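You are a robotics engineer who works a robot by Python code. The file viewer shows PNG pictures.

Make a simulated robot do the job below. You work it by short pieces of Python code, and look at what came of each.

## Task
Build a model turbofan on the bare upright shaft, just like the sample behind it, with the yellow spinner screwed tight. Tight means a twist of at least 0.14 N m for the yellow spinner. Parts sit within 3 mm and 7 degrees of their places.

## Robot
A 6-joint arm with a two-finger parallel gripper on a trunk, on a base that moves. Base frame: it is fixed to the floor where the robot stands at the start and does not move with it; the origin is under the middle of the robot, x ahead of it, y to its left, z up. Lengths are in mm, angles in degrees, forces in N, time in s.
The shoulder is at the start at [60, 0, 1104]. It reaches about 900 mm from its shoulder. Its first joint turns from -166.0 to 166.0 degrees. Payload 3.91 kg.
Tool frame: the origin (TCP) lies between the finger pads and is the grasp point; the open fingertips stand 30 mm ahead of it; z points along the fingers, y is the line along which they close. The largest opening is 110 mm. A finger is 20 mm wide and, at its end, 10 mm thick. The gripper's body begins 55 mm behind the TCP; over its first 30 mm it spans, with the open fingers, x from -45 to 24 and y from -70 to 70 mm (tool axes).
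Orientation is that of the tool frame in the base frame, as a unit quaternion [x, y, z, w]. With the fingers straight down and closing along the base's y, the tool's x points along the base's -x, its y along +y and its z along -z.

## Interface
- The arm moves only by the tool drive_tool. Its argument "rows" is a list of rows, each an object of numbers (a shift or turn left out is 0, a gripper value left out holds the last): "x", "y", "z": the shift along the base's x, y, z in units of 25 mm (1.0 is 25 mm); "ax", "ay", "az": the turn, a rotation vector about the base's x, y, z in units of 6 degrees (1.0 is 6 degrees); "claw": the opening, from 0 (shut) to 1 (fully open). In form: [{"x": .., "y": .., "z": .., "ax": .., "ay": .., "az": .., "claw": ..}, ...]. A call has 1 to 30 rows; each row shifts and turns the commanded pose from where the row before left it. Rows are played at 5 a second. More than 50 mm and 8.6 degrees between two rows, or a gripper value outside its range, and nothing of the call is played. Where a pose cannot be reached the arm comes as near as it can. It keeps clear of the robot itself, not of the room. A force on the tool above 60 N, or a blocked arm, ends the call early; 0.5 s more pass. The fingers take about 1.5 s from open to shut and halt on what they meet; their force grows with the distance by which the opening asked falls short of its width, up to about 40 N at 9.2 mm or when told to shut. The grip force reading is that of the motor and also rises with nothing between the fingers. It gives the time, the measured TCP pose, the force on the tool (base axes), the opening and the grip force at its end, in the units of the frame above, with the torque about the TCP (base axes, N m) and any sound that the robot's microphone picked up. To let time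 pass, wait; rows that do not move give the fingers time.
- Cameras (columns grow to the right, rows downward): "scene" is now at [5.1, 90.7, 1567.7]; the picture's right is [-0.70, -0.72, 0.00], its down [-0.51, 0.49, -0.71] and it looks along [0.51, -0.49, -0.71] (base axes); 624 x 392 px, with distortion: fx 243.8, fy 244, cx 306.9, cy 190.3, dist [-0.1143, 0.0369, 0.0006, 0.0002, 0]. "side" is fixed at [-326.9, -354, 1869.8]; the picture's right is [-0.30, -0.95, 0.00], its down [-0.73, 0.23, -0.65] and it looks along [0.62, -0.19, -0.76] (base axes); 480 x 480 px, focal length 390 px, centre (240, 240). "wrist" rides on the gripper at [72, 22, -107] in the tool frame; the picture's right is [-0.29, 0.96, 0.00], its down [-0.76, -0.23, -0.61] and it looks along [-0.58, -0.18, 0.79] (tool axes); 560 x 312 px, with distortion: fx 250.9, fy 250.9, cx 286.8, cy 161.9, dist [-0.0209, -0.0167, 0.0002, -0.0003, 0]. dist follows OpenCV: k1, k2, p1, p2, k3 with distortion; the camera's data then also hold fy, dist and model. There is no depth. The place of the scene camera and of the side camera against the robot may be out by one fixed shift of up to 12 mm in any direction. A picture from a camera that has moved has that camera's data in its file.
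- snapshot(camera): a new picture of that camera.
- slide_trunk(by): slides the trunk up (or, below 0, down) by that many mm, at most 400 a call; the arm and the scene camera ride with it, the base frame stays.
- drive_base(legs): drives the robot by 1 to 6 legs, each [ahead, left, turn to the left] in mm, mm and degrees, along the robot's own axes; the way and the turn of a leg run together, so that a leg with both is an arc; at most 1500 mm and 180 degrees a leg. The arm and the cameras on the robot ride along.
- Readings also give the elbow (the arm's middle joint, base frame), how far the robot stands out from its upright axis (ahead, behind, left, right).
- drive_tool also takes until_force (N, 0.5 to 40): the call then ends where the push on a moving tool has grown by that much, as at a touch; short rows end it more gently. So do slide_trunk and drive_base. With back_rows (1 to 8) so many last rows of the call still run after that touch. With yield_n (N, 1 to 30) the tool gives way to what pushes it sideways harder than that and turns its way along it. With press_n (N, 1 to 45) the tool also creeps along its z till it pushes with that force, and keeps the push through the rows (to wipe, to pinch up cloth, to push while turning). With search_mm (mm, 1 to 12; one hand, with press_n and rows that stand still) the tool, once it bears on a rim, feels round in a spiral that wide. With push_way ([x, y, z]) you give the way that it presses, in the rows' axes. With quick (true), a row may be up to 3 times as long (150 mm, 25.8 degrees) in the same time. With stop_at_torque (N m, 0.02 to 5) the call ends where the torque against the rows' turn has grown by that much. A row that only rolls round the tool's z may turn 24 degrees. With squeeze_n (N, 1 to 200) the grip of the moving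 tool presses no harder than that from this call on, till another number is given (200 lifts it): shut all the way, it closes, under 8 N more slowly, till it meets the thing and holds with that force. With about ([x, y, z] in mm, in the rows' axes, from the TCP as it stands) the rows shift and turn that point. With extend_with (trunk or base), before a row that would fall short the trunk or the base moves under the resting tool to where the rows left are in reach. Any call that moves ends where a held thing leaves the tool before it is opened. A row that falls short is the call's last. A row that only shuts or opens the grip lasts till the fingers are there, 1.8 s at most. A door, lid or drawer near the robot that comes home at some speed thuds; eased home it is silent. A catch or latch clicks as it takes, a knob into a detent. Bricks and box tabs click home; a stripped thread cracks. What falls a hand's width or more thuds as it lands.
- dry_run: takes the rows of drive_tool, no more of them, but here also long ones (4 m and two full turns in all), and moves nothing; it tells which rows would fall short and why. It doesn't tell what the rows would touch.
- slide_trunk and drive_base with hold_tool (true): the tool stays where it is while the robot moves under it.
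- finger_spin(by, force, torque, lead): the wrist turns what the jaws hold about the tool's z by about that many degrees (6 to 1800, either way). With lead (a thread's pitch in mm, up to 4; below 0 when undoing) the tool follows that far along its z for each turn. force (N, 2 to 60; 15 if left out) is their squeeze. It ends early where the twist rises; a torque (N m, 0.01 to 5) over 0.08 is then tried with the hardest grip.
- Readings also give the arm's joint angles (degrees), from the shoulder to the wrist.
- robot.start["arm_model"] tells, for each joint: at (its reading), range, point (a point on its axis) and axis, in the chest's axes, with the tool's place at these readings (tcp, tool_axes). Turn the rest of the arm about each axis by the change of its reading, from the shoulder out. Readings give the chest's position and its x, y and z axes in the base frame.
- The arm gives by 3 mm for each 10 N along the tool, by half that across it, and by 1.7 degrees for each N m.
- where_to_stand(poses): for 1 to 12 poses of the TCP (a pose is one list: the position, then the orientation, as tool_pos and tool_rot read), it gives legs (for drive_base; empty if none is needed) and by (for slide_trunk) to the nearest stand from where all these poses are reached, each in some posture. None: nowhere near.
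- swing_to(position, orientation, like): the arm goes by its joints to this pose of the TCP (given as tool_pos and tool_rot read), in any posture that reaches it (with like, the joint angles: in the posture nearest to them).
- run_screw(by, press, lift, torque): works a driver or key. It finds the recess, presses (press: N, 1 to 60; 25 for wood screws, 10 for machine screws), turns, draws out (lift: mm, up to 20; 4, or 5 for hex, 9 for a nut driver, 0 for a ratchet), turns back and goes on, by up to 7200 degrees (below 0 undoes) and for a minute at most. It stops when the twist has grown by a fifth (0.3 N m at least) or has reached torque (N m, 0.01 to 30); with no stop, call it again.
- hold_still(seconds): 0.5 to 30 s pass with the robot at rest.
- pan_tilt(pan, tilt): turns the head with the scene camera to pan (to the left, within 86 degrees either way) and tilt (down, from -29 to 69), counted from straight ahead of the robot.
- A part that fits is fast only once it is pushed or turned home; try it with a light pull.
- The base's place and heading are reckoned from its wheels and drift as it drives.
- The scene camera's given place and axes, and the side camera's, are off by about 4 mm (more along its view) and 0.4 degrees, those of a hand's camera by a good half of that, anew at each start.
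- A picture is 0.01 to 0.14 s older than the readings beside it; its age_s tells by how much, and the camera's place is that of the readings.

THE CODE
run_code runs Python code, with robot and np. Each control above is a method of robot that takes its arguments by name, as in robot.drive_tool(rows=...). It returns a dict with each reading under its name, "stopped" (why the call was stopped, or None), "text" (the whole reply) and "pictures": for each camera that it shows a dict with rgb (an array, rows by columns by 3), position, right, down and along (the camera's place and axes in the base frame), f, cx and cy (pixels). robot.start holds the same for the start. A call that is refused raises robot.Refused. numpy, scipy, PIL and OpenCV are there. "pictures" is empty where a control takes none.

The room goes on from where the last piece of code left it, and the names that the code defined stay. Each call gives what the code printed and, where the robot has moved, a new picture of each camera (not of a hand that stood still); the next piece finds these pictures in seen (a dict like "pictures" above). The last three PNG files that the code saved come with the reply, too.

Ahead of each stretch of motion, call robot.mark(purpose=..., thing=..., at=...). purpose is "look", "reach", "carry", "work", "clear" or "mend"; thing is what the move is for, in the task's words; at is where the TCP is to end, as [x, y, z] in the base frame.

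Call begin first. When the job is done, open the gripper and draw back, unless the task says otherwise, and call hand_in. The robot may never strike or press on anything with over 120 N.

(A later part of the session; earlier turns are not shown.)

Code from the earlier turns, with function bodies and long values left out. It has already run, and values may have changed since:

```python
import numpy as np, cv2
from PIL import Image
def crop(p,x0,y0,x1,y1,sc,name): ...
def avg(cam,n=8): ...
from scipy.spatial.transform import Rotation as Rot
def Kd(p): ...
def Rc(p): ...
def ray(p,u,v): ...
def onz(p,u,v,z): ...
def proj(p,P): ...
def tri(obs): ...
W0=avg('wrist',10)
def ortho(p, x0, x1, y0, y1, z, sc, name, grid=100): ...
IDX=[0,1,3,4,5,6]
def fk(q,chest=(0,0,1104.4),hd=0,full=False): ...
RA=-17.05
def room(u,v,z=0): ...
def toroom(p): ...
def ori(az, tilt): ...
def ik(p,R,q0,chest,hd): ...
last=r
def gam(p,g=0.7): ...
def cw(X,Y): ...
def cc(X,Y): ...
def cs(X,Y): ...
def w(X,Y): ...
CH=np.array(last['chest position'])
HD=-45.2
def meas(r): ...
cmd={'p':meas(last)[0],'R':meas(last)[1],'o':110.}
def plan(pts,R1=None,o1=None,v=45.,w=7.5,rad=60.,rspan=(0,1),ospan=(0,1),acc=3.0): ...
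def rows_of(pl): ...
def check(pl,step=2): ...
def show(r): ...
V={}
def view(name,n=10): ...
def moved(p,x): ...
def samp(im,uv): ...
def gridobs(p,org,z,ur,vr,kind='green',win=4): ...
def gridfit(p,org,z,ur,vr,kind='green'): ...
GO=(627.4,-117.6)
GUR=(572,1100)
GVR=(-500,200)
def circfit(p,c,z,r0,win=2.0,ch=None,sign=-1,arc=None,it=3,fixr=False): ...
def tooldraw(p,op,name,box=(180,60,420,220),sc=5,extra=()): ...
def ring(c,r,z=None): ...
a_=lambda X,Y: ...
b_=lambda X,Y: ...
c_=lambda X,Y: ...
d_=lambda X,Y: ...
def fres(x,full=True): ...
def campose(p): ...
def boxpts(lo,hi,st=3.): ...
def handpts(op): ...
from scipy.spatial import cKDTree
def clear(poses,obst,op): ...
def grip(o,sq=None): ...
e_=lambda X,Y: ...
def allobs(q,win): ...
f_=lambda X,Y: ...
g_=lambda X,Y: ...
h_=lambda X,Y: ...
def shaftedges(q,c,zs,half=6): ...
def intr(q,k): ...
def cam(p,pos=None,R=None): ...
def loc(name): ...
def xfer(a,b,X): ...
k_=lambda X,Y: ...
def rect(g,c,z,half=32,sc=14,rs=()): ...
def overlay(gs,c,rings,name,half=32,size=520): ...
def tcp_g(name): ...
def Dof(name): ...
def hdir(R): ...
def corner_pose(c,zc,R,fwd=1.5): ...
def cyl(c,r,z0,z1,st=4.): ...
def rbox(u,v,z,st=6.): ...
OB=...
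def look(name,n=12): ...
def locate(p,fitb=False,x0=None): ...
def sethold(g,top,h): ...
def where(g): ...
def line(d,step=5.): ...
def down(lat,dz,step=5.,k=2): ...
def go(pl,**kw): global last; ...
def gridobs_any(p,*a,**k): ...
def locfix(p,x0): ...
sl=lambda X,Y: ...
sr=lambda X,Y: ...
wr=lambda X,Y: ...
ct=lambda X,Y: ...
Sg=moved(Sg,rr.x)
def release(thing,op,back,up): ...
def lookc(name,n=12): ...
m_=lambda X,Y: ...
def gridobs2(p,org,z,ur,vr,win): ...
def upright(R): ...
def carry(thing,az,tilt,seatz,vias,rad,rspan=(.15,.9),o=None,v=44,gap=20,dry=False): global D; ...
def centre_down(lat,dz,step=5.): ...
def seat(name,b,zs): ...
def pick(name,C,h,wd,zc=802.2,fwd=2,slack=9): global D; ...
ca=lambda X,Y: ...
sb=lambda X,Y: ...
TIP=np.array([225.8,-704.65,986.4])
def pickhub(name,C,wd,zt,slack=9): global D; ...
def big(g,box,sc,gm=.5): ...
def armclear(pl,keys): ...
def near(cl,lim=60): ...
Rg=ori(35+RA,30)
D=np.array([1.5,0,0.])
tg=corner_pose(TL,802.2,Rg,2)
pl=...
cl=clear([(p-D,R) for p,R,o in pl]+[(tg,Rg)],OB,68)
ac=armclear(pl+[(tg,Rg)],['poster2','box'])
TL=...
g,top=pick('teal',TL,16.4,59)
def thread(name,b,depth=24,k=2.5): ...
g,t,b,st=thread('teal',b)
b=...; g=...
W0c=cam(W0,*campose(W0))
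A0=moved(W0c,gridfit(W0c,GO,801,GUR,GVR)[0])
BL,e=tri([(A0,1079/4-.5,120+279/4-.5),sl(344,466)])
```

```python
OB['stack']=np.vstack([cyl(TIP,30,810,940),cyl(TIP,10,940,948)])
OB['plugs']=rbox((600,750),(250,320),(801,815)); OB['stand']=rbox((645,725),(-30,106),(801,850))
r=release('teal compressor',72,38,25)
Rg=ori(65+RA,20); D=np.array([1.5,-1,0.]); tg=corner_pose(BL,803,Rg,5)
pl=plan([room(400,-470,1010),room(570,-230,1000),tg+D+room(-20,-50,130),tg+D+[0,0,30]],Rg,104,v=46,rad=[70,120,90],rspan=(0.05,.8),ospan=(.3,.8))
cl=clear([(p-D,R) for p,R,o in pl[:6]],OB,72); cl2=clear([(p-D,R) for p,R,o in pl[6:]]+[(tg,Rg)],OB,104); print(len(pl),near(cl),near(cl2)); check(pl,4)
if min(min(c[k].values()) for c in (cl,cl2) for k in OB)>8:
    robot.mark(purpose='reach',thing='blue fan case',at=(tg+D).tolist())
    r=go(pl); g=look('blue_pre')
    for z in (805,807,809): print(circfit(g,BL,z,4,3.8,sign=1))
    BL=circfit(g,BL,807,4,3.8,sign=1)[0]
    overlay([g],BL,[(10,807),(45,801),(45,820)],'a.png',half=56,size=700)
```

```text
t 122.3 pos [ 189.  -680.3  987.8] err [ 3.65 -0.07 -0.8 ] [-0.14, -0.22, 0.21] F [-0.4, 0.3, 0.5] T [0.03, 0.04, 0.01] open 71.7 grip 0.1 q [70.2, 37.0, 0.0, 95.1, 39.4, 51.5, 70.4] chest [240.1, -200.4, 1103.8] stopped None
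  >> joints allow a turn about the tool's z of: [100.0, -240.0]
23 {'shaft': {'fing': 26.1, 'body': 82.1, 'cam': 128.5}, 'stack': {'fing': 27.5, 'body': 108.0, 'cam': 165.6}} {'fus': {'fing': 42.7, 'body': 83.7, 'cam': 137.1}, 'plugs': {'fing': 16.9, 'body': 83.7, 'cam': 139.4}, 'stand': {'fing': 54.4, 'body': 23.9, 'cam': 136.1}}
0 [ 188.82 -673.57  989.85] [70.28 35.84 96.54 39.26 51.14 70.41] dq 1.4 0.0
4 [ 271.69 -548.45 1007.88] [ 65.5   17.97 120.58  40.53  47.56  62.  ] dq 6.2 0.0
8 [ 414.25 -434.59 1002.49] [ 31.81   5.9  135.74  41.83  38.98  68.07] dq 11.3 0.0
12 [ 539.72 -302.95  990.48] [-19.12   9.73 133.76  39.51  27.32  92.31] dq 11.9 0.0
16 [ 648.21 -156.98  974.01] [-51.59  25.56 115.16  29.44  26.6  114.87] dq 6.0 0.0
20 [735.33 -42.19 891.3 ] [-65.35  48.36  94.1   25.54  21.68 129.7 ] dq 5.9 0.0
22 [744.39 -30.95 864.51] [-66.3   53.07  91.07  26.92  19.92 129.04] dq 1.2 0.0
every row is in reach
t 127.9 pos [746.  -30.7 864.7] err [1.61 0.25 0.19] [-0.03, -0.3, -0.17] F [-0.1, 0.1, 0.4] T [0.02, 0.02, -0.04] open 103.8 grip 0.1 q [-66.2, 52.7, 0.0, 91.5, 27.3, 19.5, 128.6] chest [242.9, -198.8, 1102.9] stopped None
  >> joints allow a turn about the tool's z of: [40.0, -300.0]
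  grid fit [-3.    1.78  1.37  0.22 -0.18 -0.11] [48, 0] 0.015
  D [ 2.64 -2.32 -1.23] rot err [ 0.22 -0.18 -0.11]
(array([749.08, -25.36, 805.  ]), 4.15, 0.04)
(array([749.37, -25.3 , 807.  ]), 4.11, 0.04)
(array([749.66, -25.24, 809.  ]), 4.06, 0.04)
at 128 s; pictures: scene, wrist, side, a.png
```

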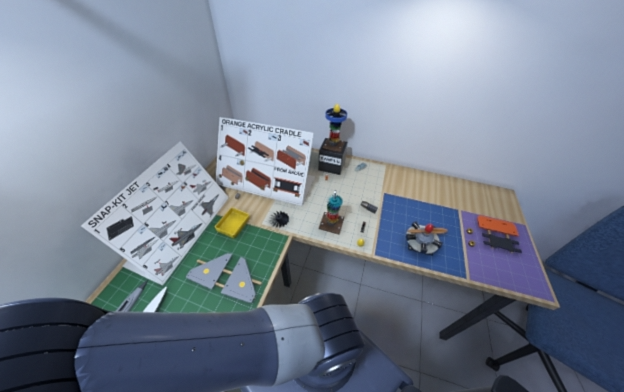

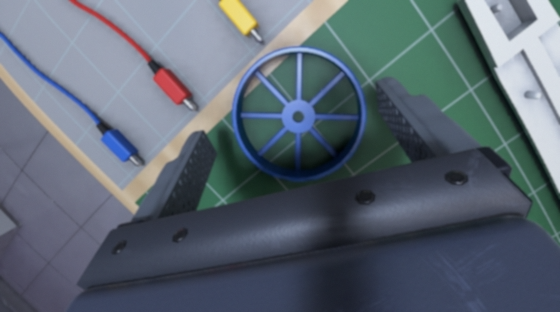

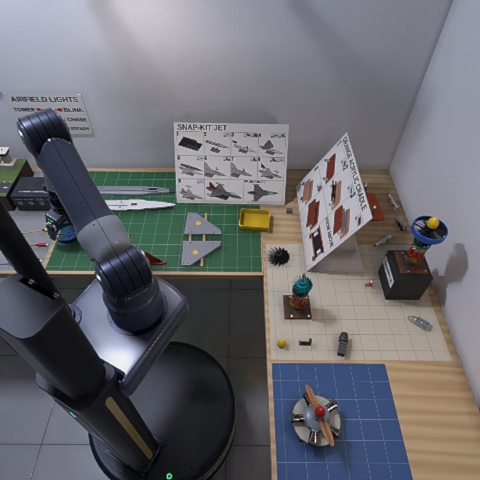

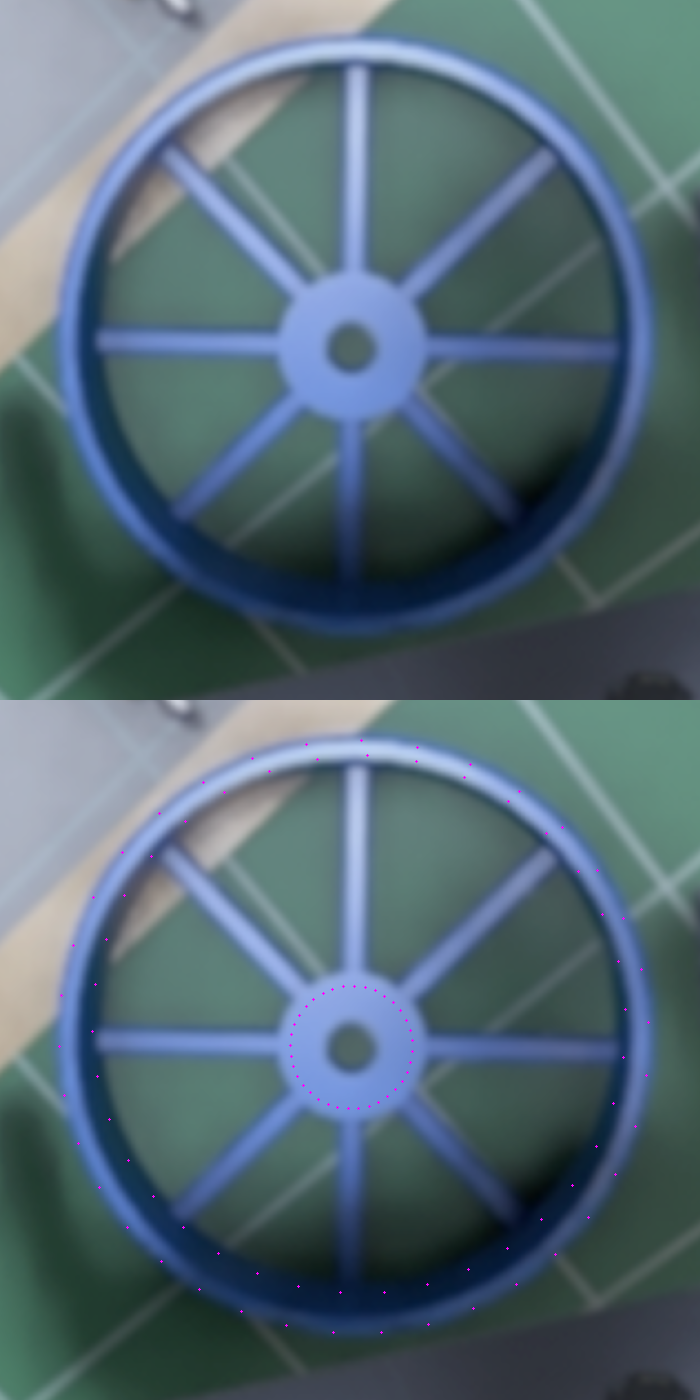

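```python
g,top=pick('blue',BL,6,91,zc=803,fwd=5,slack=10)
print('hub',circfit(g,top,807,12,1.5,sign=-1),[circfit(g,top,z,45.5,2.5,ch=(0,-1,1)) for z in (817,819,821)])
if last['grasp_force']>20 and 85<last['opening']<94:
    DS=np.array([-0.5,-.1,-.6])
    r=carry('blue fan case',-10,20,947.8,lambda ov:[cmd['p']+room(-10,-20,170),room(560,-260,ov[2]+20),ov+[0,0,28]],[110,140,40],v=44,gap=11,rspan=(.15,.9))
    g=look('blue_over'); t,b,h=where(g)
    print('hub',circfit(g,t,t[2],12,1.5,ch=(0,-1,1)),'bore',circfit(g,t,t[2],4.2,1.5,ch=(0,-1,1),sign=1),[circfit(g,t,t[2]+z,45.5,2.5,ch=(0,-1,1)) for z in (10,12,14)])
    tooldraw(dict(g,rgb=gam(g)),0,'a.png',box=(205,30,385,205),sc=6,extra=[ring(TIP,2.6),ring(b,4.1),ring(t,4.1),ring(t,12),ring(b+[0,0,18],45.5)])
```

```text
t 129.7 pos [749.8 -32.9 833. ] err [ 2.02 -0.61 -0.27] [-0.12, -0.07, -0.31] F [-0.1, 0.3, -0.9] T [0.01, 0.01, 0.0] open 91.2 grip 37.9 q [-65.7, 57.4, 0.0, 90.0, 31.9, 17.1, 123.3] chest [243.0, -198.8, 1102.9] stopped None
  >> joints allow a turn about the tool's z of: [50.0, -290.0]
  grid fit [-2.56  0.89  0.69  0.18  0.03 -0.1 ] [35, 0] 0.012
  D [ 2.65 -1.34 -0.68] rot err [ 0.18  0.03 -0.1 ]
  corner [745.89 -30.   802.45]
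  bore (array([749.82, -25.62, 807.  ]), 4.18, 0.07)
{'top': array([-2.61, -0.03, 27.75]), 'bot': array([-4.67, -0.02, 33.39]), 'h': 6}
hub (array([749.88, -25.63, 807.  ]), 12.1, 0.04) [(array([749.71, -25.64, 817.  ]), 46.39, 0.12), (array([750.13, -25.59, 819.  ]), 45.73, 0.11), (array([750.56, -25.54, 821.  ]), 45.08, 0.11)]
26 {'shaft': {'fing': 38.7, 'body': 97.2, 'cam': 165.1}, 'plugs': {'fing': 21.0, 'body': 90.3, 'cam': 146.0}, 'stand': {'fing': 57.3, 'body': 30.1, 'cam': 142.0}}
on the way down {'shaft': {'fing': 42.0, 'body': 50.6, 'cam': 117.7}, 'poster': {'fing': 140.6, 'body': 168.5, 'cam': 164.6}, 'lowest': {'fing': 949.0, 'body': 1016.7, 'cam': 1095.0}}
t 135.9 pos [ 222.4 -700.6 1028.5] err [ 3.46  1.02 -1.26] [-0.33, -0.05, 0.24] F [-0.3, -0.8, 0.2] T [0.02, -0.01, 0.01] open 91.2 grip 37.6 q [61.0, 33.1, 0.0, 88.9, 23.8, 56.3, 87.5] chest [240.2, -199.5, 1104.2] stopped None
  >> joints allow a turn about the tool's z of: [80.0, -260.0]
  grid fit [ 1.02  2.07  0.17 -0.25 -0.24  0.24] [92, 232] 0.035
  D [-1.42 -1.46  0.04] rot err [-0.25 -0.24  0.24]
  top [ 226.73 -703.36 1002.77] seen (array([ 226.74, -703.36, 1002.77]), 4.15, 0.07) bottom-tip [ 0.93  1.27 10.37]
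hub (array([ 226.77, -703.6 , 1002.77]), 12.07, 0.09) bore (array([ 226.84, -703.49, 1002.77]), 3.98, 0.04) [(array([ 226.74, -702.93, 1012.77]), 46.25, 0.1), (array([ 226.91, -703.33, 1014.77]), 45.6, 0.09), (array([ 227.07, -703.72, 1016.77]), 44.94, 0.09)]
at 136 s; pictures: scene, wrist, side, a.png
```

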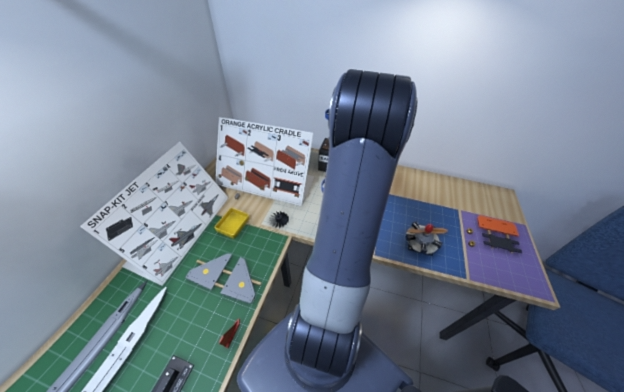

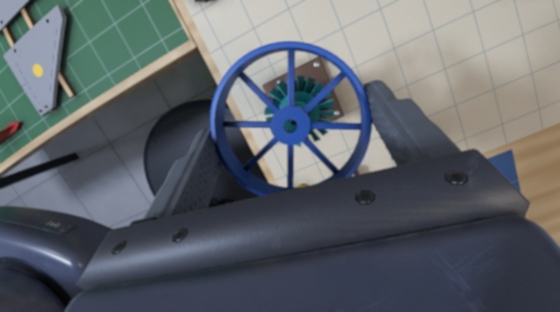

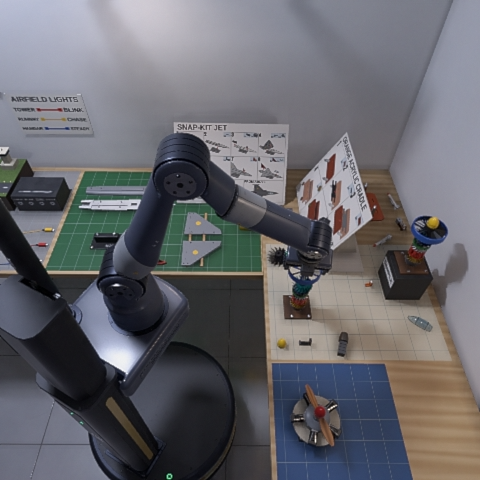

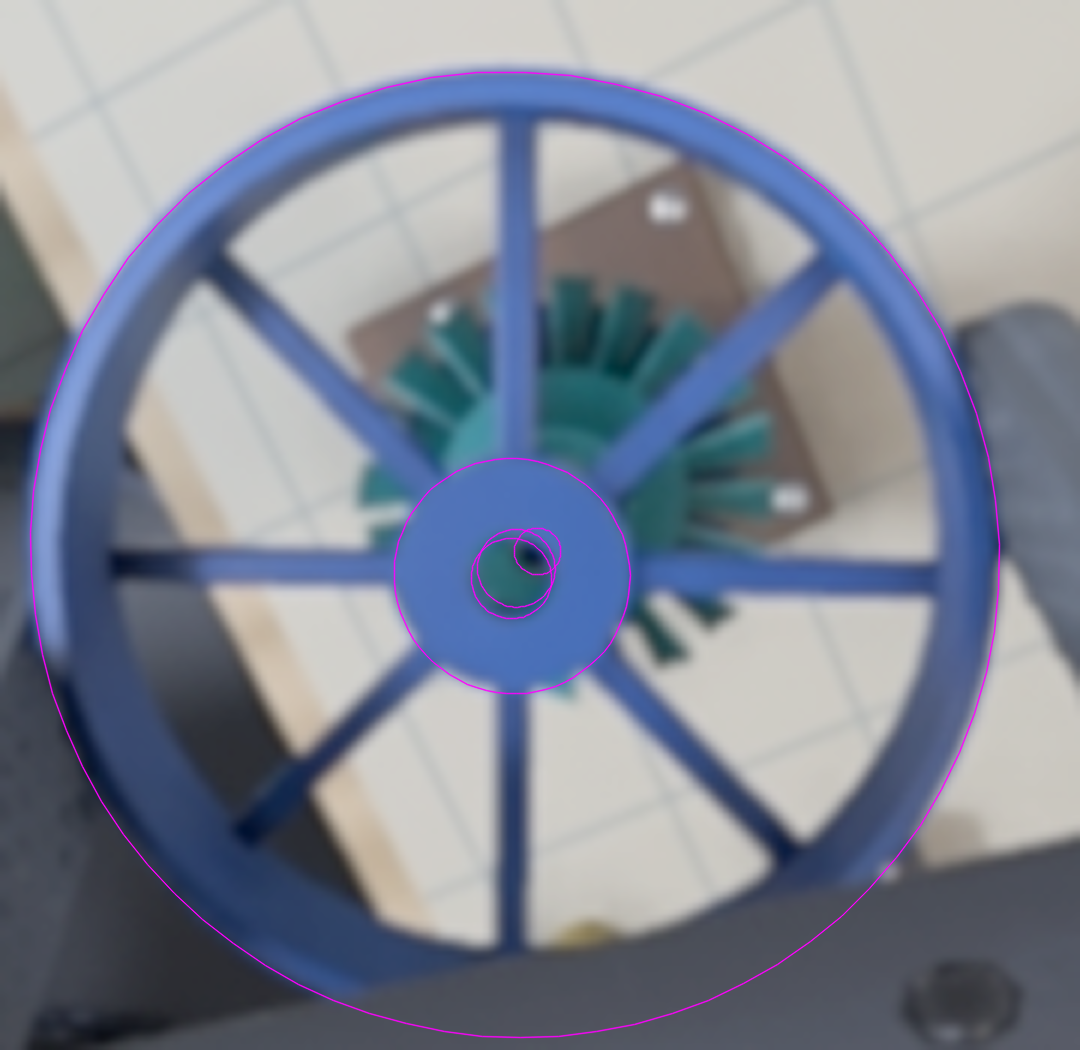

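```python
g,t,b,st=thread('blue',b,depth=30,k=2)
if not st: g,t,b=seat('blue',b,947.8)
gs=[V[n]['g'] for n in ('white_pre','gold_pre','sh1')]
for z in (821,823,825): print(z,[circfit(dict(q,rgb=gam(q,.5)),[431.3,-718.4],z,4,3.5,sign=1)[:2] for q in gs])
FN=circfit(dict(gs[0],rgb=gam(gs[0],.5)),[431.3,-718.4],823,4,3.5,sign=1)[0]
overlay([dict(q,rgb=gam(q,.6)) for q in gs],FN,[(4,823),(12,823),(38,813),(38,802)],'a.png',half=46)
```

```text
t 137.8 pos [ 220.4 -702.4 1007.5] err [ 2.39  0.49 18.12] [-0.22, -0.07, 0.26] F [0.0, 1.2, 1.8] T [0.05, 0.04, 0.01] open 91.2 grip 36.9 q [61.1, 35.6, 0.0, 89.1, 24.6, 53.9, 86.0] chest [240.1, -199.3, 1104.1] stopped stopped in row 7: the force on the tool changed by as much as was asked; the commanded pose now lies on the row's line, as far along as the tool got
  >> joints allow a turn about the tool's z of: [80.0, -260.0]
  >> stopped in row 7: the force on the tool changed by as much as was asked; the commanded pose now lies on the row's line, as far along as the tool got
  grid fit [-0.15  0.36  1.87 -0.17 -0.26  0.26] [82, 225] 0.033
  D [-0.28  0.08 -1.69] rot err [-0.17 -0.26  0.26]
  top [ 224.67 -706.13  982.24] seen (array([ 224.78, -706.09,  982.24]), 4.34, 0.13) bottom-tip [ -1.13  -1.49 -10.16]
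821 [(array([ 431.85, -720.17,  821.  ]), 3.85), (array([ 435.43, -717.79,  821.  ]), 2.86), (array([ 433.58, -719.65,  821.  ]), 2.23)]
823 [(array([ 432.55, -718.98,  823.  ]), 3.8), (array([ 432.1 , -719.26,  823.  ]), 2.82), (array([ 432.18, -719.01,  823.  ]), 2.22)]
825 [(array([ 433.25, -717.79,  825.  ]), 3.76), (array([ 428.76, -720.72,  825.  ]), 2.78), (array([ 430.77, -718.36,  825.  ]), 2.2)]
at 138 s; pictures: scene, wrist, side, a.png
```

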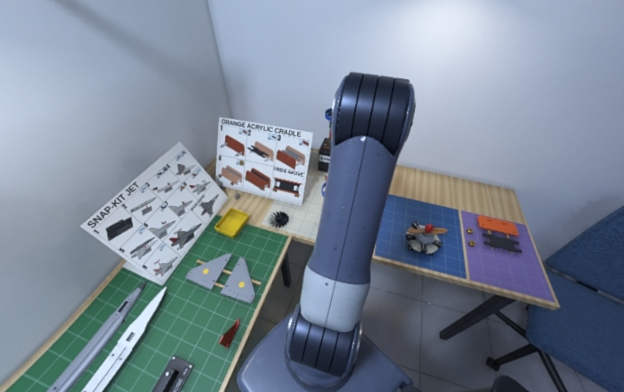

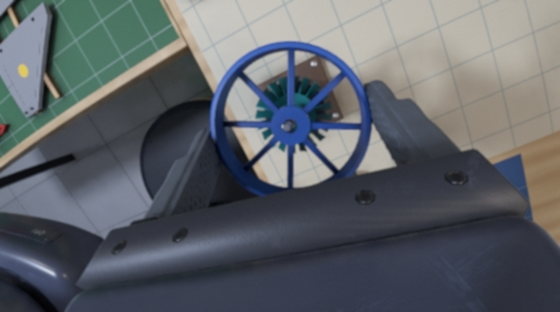

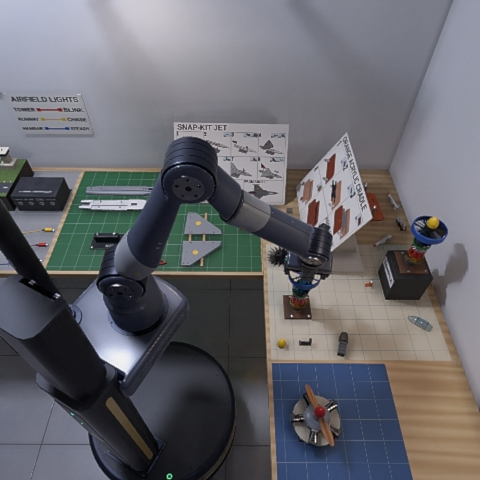

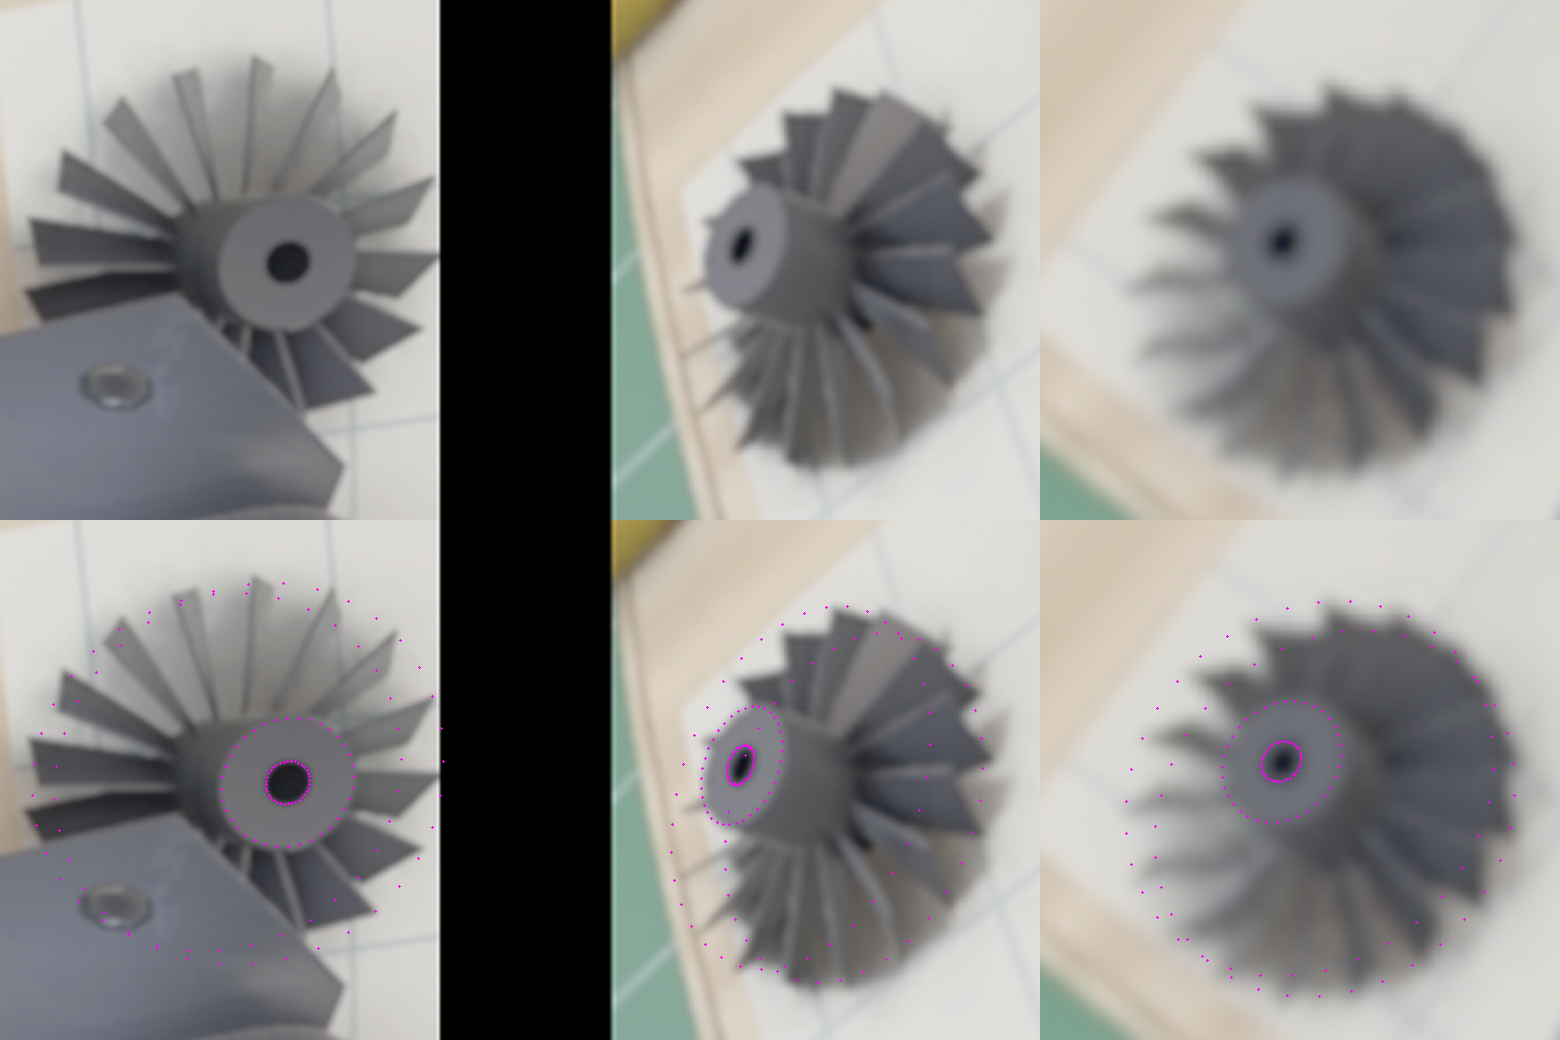

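```python
r=go(centre_down([.85,1.15],16),until_force=6)
g=look('blue_on2'); t,b,h=where(g)
if not r['stopped']: g,t,b=seat('blue',b,947.8)
tooldraw(dict(g,rgb=gam(g)),0,'a.png',box=(205,30,385,205),sc=6,extra=[ring(TIP,2.1),ring(t,12),ring(b+[0,0,18],45.5)])
```

```text
t 139.4 pos [ 219.8 -701.4  992.2] err [0.94 0.34 0.7 ] [-0.31, -0.05, 0.13] F [-0.3, -0.4, -0.6] T [0.01, 0.0, -0.02] open 91.2 grip 37.9 q [61.1, 37.0, 0.0, 90.3, 25.4, 51.6, 84.7] chest [240.1, -199.6, 1104.2] stopped None
  >> joints allow a turn about the tool's z of: [80.0, -250.0]
  grid fit [-0.2   0.82  2.35 -0.24 -0.26  0.23] [77, 203] 0.033
  D [-0.23 -0.23 -2.14] rot err [-0.24 -0.26  0.23]
  top [ 225.47 -704.7   966.7 ] seen (array([ 226.28, -705.45,  966.7 ]), 3.47, 0.24) bottom-tip [ -0.33  -0.07 -25.7 ]
t 140.2 pos [ 221.  -703.1  982.3] err [ 2.14 -1.36 -0.3 ] [-0.2, -0.08, 0.15] F [0.8, 0.7, -0.5] T [0.07, -0.02, 0.06] open 91.2 grip 37.5 q [61.0, 38.1, 0.0, 90.4, 25.8, 50.5, 84.2] chest [240.1, -199.4, 1104.2] stopped None
  >> joints allow a turn about the tool's z of: [80.0, -250.0]
t 141.4 pos [ 220.9 -703.   981.5] err [ 2.04 -1.26  5.9 ] [-0.31, -0.05, 0.13] F [-0.1, 0.8, 0.9] T [0.02, -0.02, -0.03] open 91.2 grip 37.3 q [61.0, 38.4, 0.0, 90.6, 26.0, 50.0, 83.9] chest [240.1, -199.5, 1104.2] stopped stopped in row 3: the force on the tool changed by as much as was asked; the commanded pose now lies on the row's line, as far along as the tool got
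  >> joints allow a turn about the tool's z of: [80.0, -250.0]
  >> stopped in row 3: the force on the tool changed by as much as was asked; the commanded pose now lies on the row's line, as far along as the tool got
  grid fit [ 0.35  0.31  0.13 -0.23 -0.23  0.24] [68, 190] 0.03
  D [-0.73  0.25  0.07] rot err [-0.23 -0.23  0.24]
  top [ 225.96 -705.18  954.48] seen (array([ 226.1 , -705.  ,  954.48]), 4.59, 0.43) bottom-tip [  0.15  -0.55 -37.92]
  seat z 948.4830045730183 top 954.4829759662622
at 141 s; pictures: scene, wrist, side, a.png
```

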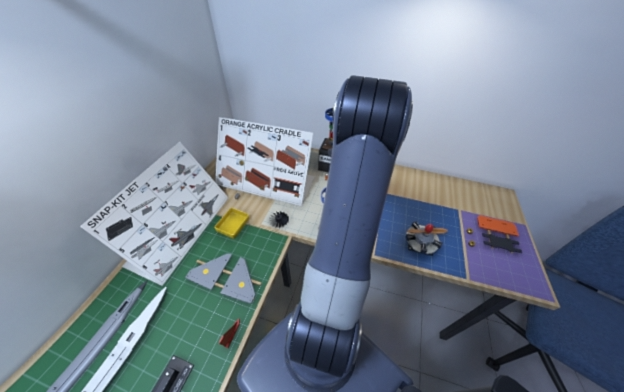

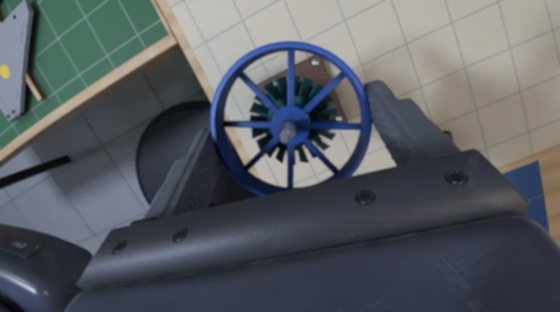

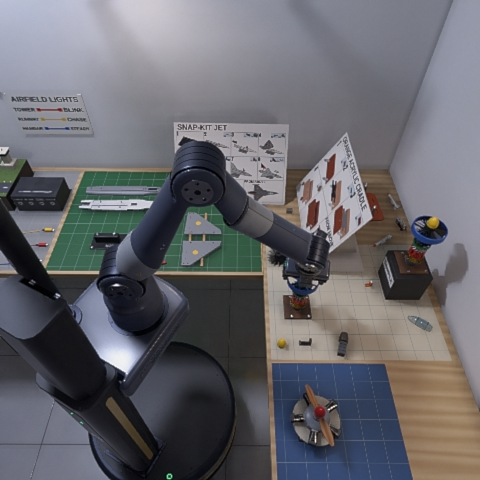

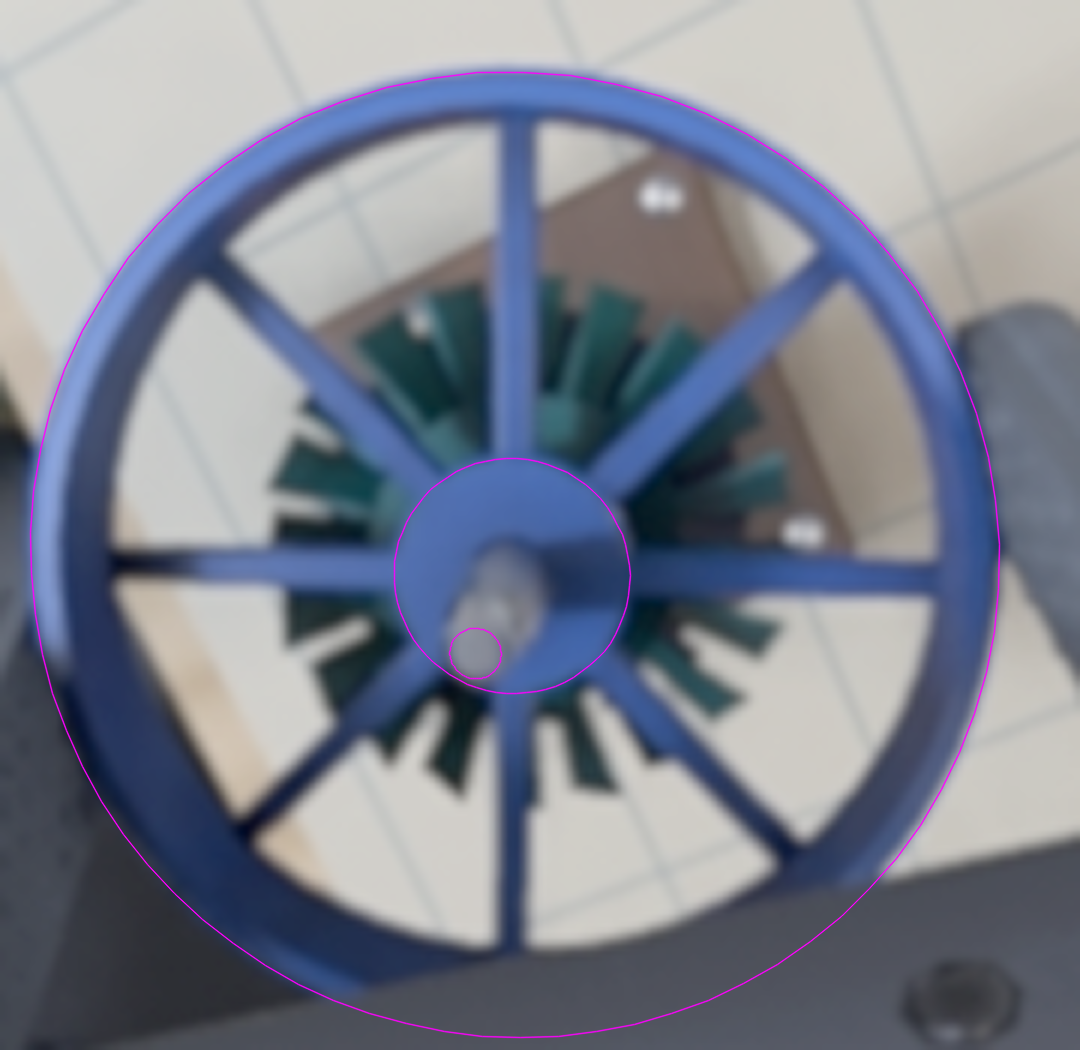

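```python
OB['stack']=np.vstack([cyl(TIP,30,810,948),cyl(TIP,46,948,967)]); OB.pop('fan',None)
OB['poster']=np.array([room(u,-655-t*155,801+t*271) for u in np.arange(553,980,8.) for t in np.linspace(0,1,40)])
FN=np.array([432.2,-719.1,823.])
r=release('blue fan case',104,0,48)
Rg=ori(-5+RA,0); D=np.array([0.,-.5,0.]); tg=np.r_[FN[:2],813+30]
pl=plan([cmd['p']+room(50,12,12),np.r_[tg[:2],1020],tg+D+[0,0,28]],Rg,38,v=40,rad=[30,70],rspan=(0.05,.7),ospan=(.15,.8))
cl=clear([(p-D,R) for p,R,o in pl[:5]],OB,104); cl2=clear([(p-D,R) for p,R,o in pl[3:]]+[(tg,Rg)],OB,60); print(len(pl),near(cl),near(cl2)); check(pl,4); ac=armclear(pl+[(tg,Rg)],['poster','stack']); print(ac)
if min(min(c[k].values()) for c in (cl,cl2) for k in OB)>10 and min(ac.values())>25:
    robot.mark(purpose='reach',thing='black fan',at=(tg+D).tolist())
    r=go(pl); g=look('fan_pre')
    print(circfit(dict(g,rgb=gam(g,.5)),FN,823,4,3,sign=1))
    overlay([dict(g,rgb=gam(g,.6))],FN,[(4,823),(12.3,823),(12.3,811),(38,811),(38,802)],'a.png',half=46,size=700)
```

```text
t 143.0 pos [ 220.9 -699.8 1027.6] err [ 2.04  1.94 -1.9 ] [-0.35, -0.04, 0.35] F [0.0, -0.2, -0.2] T [-0.01, 0.03, 0.0] open 104.3 grip 0.1 q [61.1, 33.3, 0.0, 88.7, 23.8, 56.3, 87.5] chest [240.2, -199.5, 1104.2] stopped None
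  >> joints allow a turn about the tool's z of: [80.0, -260.0]
12 {'shaft': {'fing': 44.3, 'body': 92.0, 'cam': 166.3}, 'stack': {'fing': 32.5, 'body': 101.8, 'cam': 178.5}} {'poster': {'fing': 54.9, 'body': 65.9, 'cam': 102.9}, 'stack': {'fing': 48.8, 'body': 100.8, 'cam': 197.4}}
0 [ 225.03 -702.12 1030.94] [60.35 33.16 88.44 23.5  56.64 88.77] dq 1.3 0.0
4 [ 350.3  -711.93 1030.87] [ 40.02  33.87  85.33   9.72  56.38 114.11] dq 8.3 0.0
8 [ 432.2  -719.41  928.12] [ 27.32  49.08  79.33  -0.04  51.57 129.56] dq 4.7 0.0
11 [ 432.2 -719.6  871. ] [ 27.33  55.64  79.29  -0.04  45.05 129.55] dq 0.8 0.0
every row is in reach
{'poster': 144, 'stack': 120}
t 146.5 pos [ 433.9 -718.5  870.7] err [ 1.7  1.1 -0.3] [-0.09, 0.13, 0.26] F [0.9, 0.0, -0.1] T [-0.02, -0.03, 0.0] open 37.8 grip 0.0 q [27.2, 55.5, 0.0, 79.5, -0.3, 45.0, 129.6] chest [241.5, -200.8, 1103.3] stopped None
  >> joints allow a turn about the tool's z of: [40.0, -300.0]
  grid fit [ 0.54  2.06  0.64 -0.07  0.03  0.25] [139, 54] 0.027
  D [-0.29 -1.68 -0.61] rot err [-0.07  0.03  0.25]
(array([ 432.42, -719.19,  823.  ]), 3.82, 0.06)
at 147 s; pictures: scene, wrist, side, a.png
```

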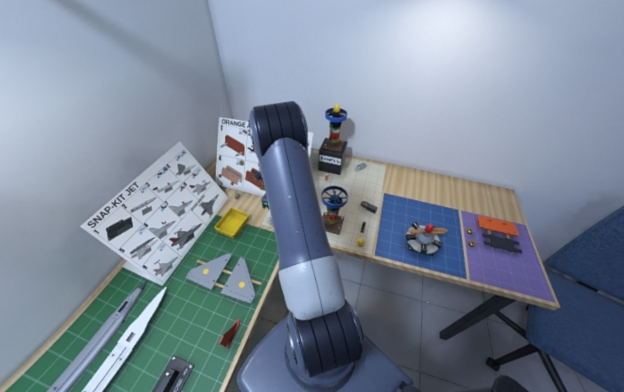

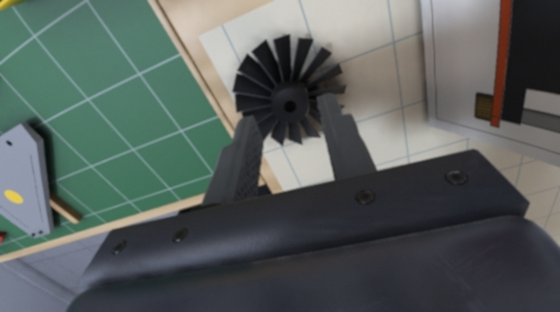

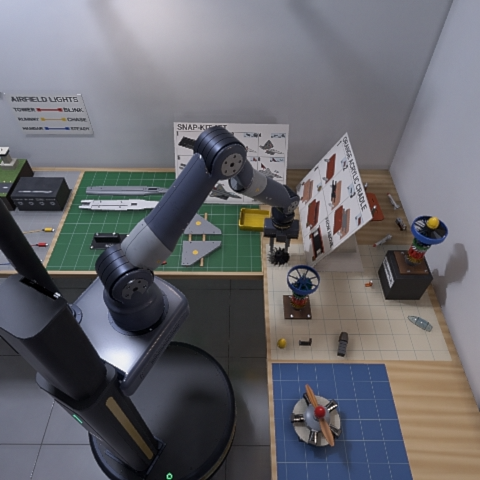

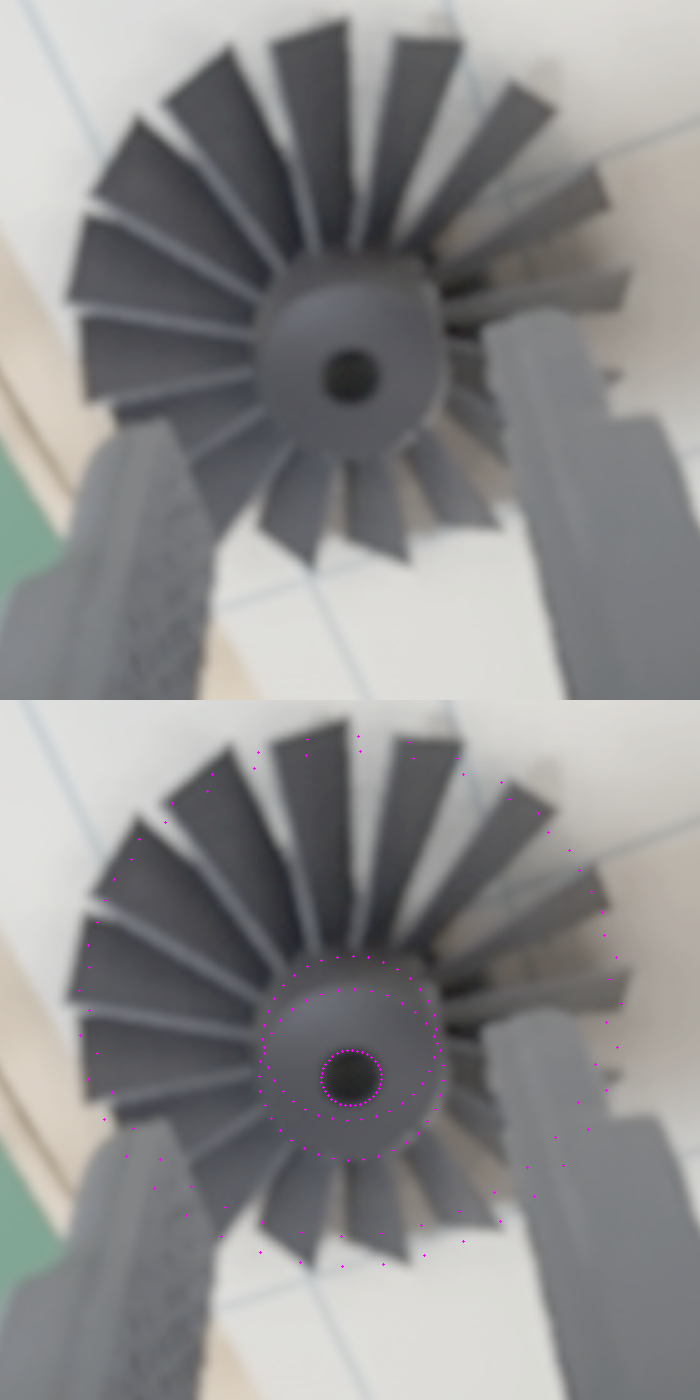

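```python
FN=np.array([432.4,-719.2,823.])
g,top=pickhub('fan',FN,26,813)
gg=dict(g,rgb=gam(g,.5)); top=circfit(gg,top,823,4,2.5,sign=1); print(top); top=top[0]; sethold(g,top,22.)
if last['grasp_force']>20 and 21<last['opening']<30:
    DS=np.array([-0.5,-.3,0.]); RERR=Rot.from_rotvec(np.radians([-.15,-.22,0])).as_matrix()
    r=carry('black fan',-20,0,954.3,lambda ov:[np.r_[cmd['p'][:2],ov[2]+25]+room(-10,0),ov+[0,0,28]],[80,40],v=38,gap=11)
    g=look('fan_over'); t,b,h=where(dict(g,rgb=gam(g,.5)))
    box=(215,35,365,185); ims=[big(V['fan_held']['g'],box,5),big(g,box,5)]
    for im in ims:
        for k in range(0,750,50): im[k:k+1,::3]=255; im[::3,k:k+1]=255
    Image.fromarray(np.hstack(ims)).save('b.png')
    tooldraw(dict(g,rgb=gam(g,.5)),0,'a.png',box=box,sc=6,extra=[ring(TIP,2.6),ring(t,4.1),ring(t,12.3),ring(b+[0,0,10],40)])
```

```text
t 148.4 pos [ 435.5 -721.6  841.6] err [ 3.38 -0.76 -0.79] [-0.13, -0.09, 0.26] F [0.0, 0.4, 0.8] T [0.01, 0.0, 0.01] open 24.3 grip 32.0 q [27.3, 59.2, 0.0, 78.4, -0.1, 42.2, 129.3] chest [241.5, -200.8, 1103.3] stopped None
  >> joints allow a turn about the tool's z of: [40.0, -300.0]
  grid fit [ 0.95  0.9   0.72 -0.12 -0.13  0.29] [117, 30] 0.024
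  D [-0.97 -0.38 -0.49] rot err [-0.12 -0.13  0.29]
  tips [ 433.16 -720.52  812.88]
  bore (array([ 431.89, -720.  ,  823.  ]), 4.16, 0.02)
{'top': array([-1.35, -0.  , 19.88]), 'bot': array([-1.41, -0.03, 41.88]), 'h': np.float64(22.0)}
(array([ 431.92, -720.02,  823.  ]), 3.94, 0.03)
14 {'shaft': {'fing': 24.0, 'body': 107.3, 'cam': 168.3}}
on the way down {'shaft': {'fing': 8.8, 'body': 64.2, 'cam': 132.4}, 'poster': {'fing': 163.2, 'body': 164.1, 'cam': 140.8}, 'lowest': {'fing': 966.1, 'body': 1051.0, 'cam': 1091.1}}
t 151.6 pos [ 228.  -705.8 1037.9] err [ 1.69 -0.12 -1.38] [-0.29, 0.09, -0.04] F [0.1, -0.5, 0.0] T [0.03, 0.04, 0.02] open 24.3 grip 32.5 q [51.6, 34.2, 0.0, 82.7, -0.1, 62.9, 120.4] chest [241.1, -200.5, 1104.7] stopped None
  >> joints allow a turn about the tool's z of: [50.0, -290.0]
  grid fit [-1.02  0.19  0.45 -0.27 -0.16 -0.08] [60, 112] 0.04
  D [ 0.63  0.25 -0.05] rot err [-0.27 -0.16 -0.08]
  top [ 224.65 -705.24 1019.45] seen (array([ 224.66, -705.26, 1019.45]), 4.02, 0.1) bottom-tip [-1.17 -0.64 11.05]
at 152 s; pictures: scene, wrist, side, b.png, a.png
```

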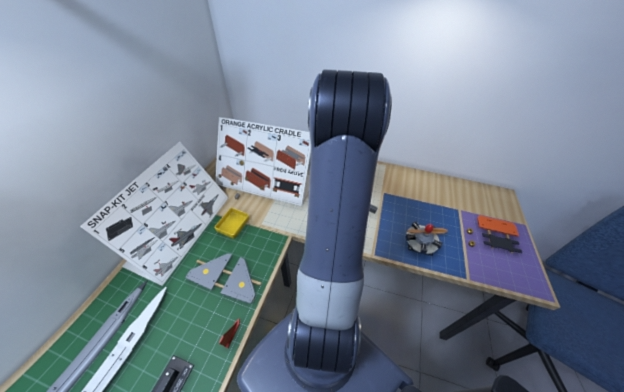

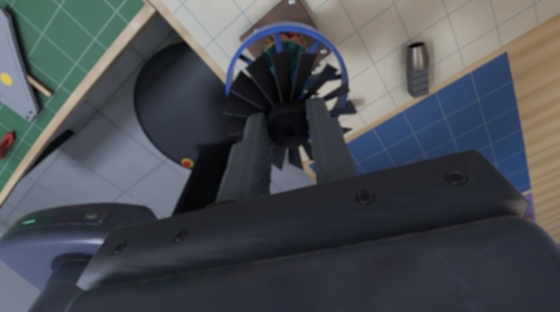

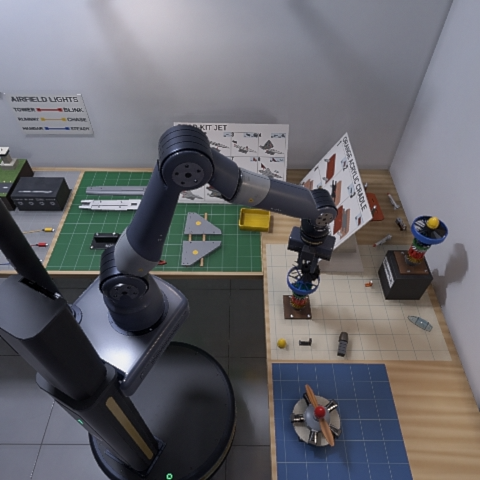

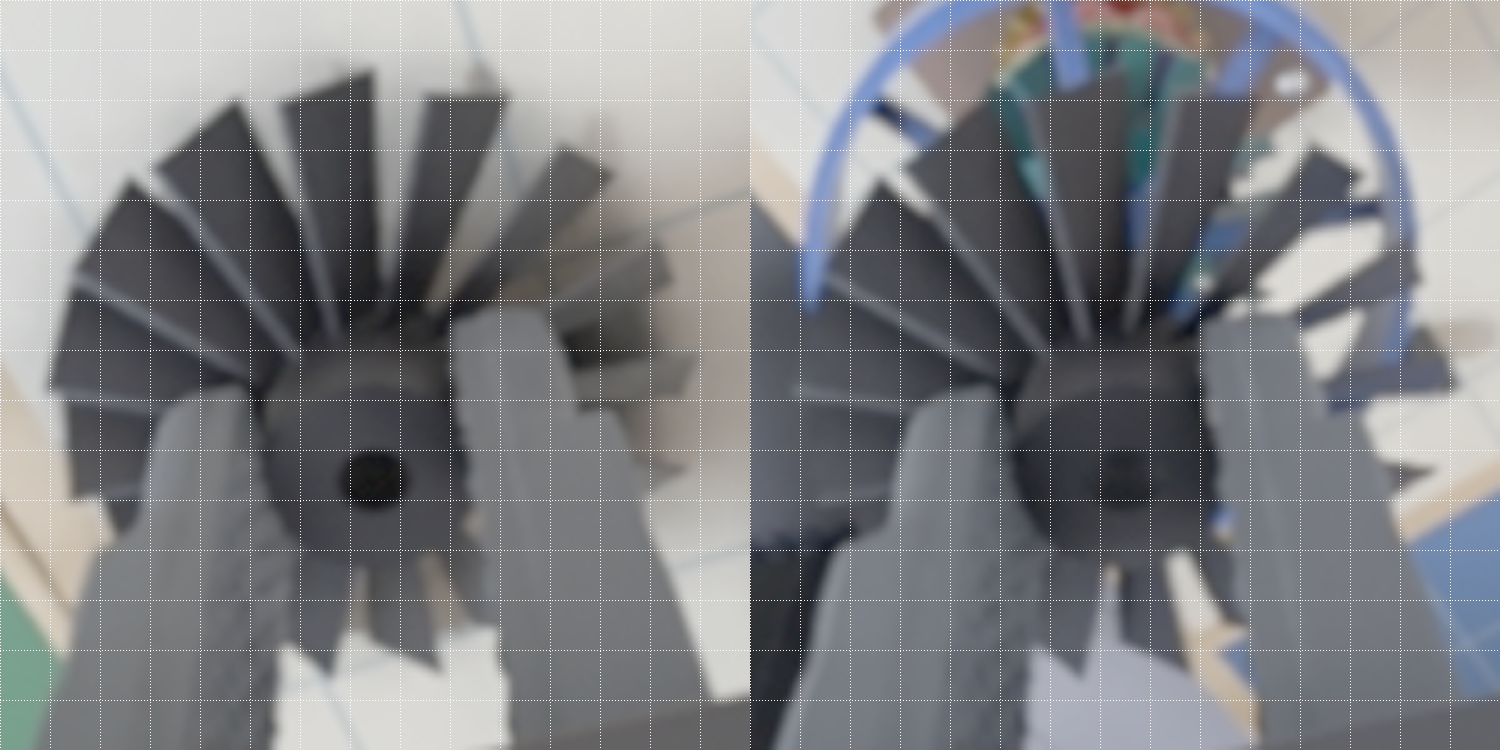

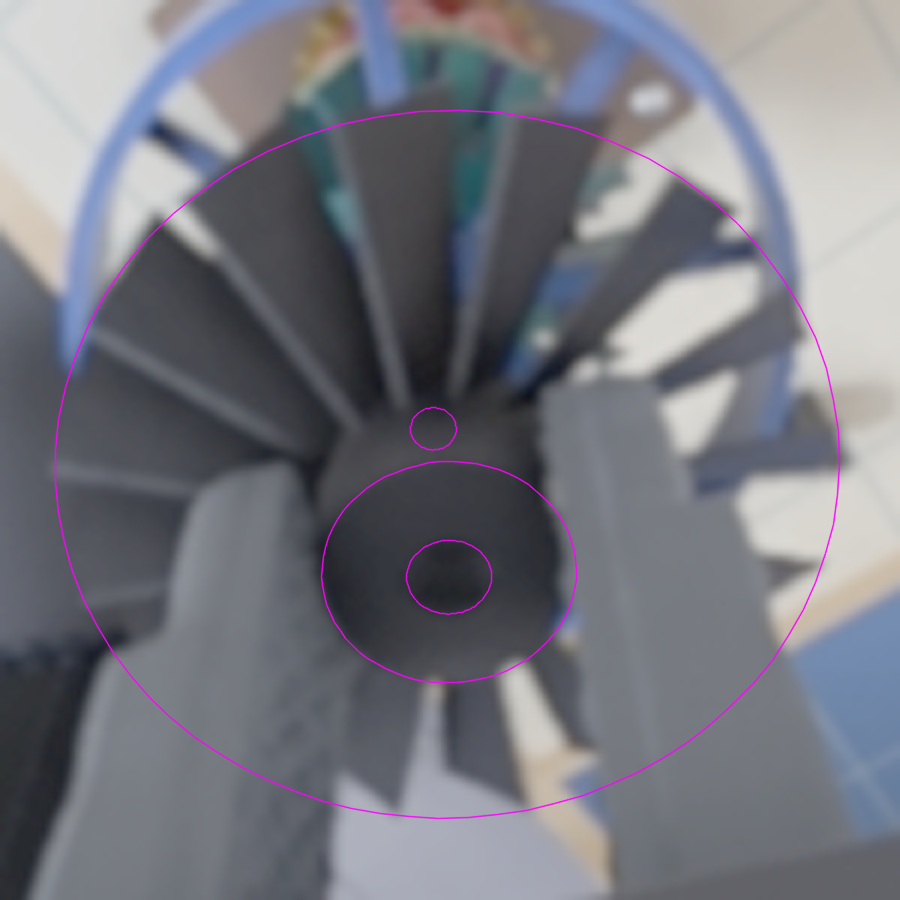

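```python
r=go(down([1.0,.55],b[2]-TIP[2]+24,k=4),until_force=6)
g=look('fan_on'); t,b,h=where(dict(g,rgb=gam(g,.5)))
if not r['stopped']: g,t,b=seat('fan',b,954.3)
tooldraw(dict(g,rgb=gam(g,.5)),0,'a.png',box=(205,25,375,195),sc=6,extra=[ring(TIP,2.1),ring(t,12.3),ring(TIP,45.5,966.3)])
```

```text
t 153.7 pos [ 228.1 -705.7 1003.6] err [ 0.79 -0.57 -0.63] [-0.29, 0.09, -0.04] F [-0.1, 0.2, -0.7] T [0.01, -0.02, -0.02] open 24.3 grip 31.7 q [51.5, 37.1, 0.0, 84.8, -0.1, 57.8, 120.5] chest [241.1, -200.5, 1104.7] stopped None
  >> joints allow a turn about the tool's z of: [50.0, -290.0]
  grid fit [-0.67  0.25  0.91 -0.27 -0.17 -0.1 ] [59, 118] 0.037
  D [ 0.24  0.18 -0.5 ] rot err [-0.27 -0.17 -0.1 ]
  top [ 226.05 -704.62  984.85] seen (array([ 223.61, -706.8 ,  984.85]), 7.27, 0.21) bottom-tip [  0.23  -0.01 -23.55]
t 155.5 pos [ 228.8 -705.8  995.3] err [ 1.49 -0.67  2.62] [-0.32, -0.02, -0.04] F [0.8, 0.2, 1.2] T [-0.03, 0.0, -0.01] open 24.3 grip 31.7 q [51.5, 38.0, 0.0, 85.2, -0.1, 56.4, 120.5] chest [241.1, -200.5, 1104.7] stopped stopped in row 5: the force on the tool changed by as much as was asked; the commanded pose now lies on the row's line, as far along as the tool got
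  >> joints allow a turn about the tool's z of: [50.0, -290.0]
  >> stopped in row 5: the force on the tool changed by as much as was asked; the commanded pose now lies on the row's line, as far along as the tool got
  grid fit [-0.84  0.13  0.9  -0.3  -0.17 -0.1 ] [53, 121] 0.035
  D [ 0.42  0.36 -0.46] rot err [-0.3  -0.17 -0.1 ]
  top [ 225.87 -704.81  975.88] seen (array([ 226.08, -705.18,  975.88]), 4.45, 0.07) bottom-tip [  0.05  -0.22 -32.52]
  seat z 953.8774338538574 top 975.8773459147405
at 155 s; pictures: scene, wrist, side, a.png
```

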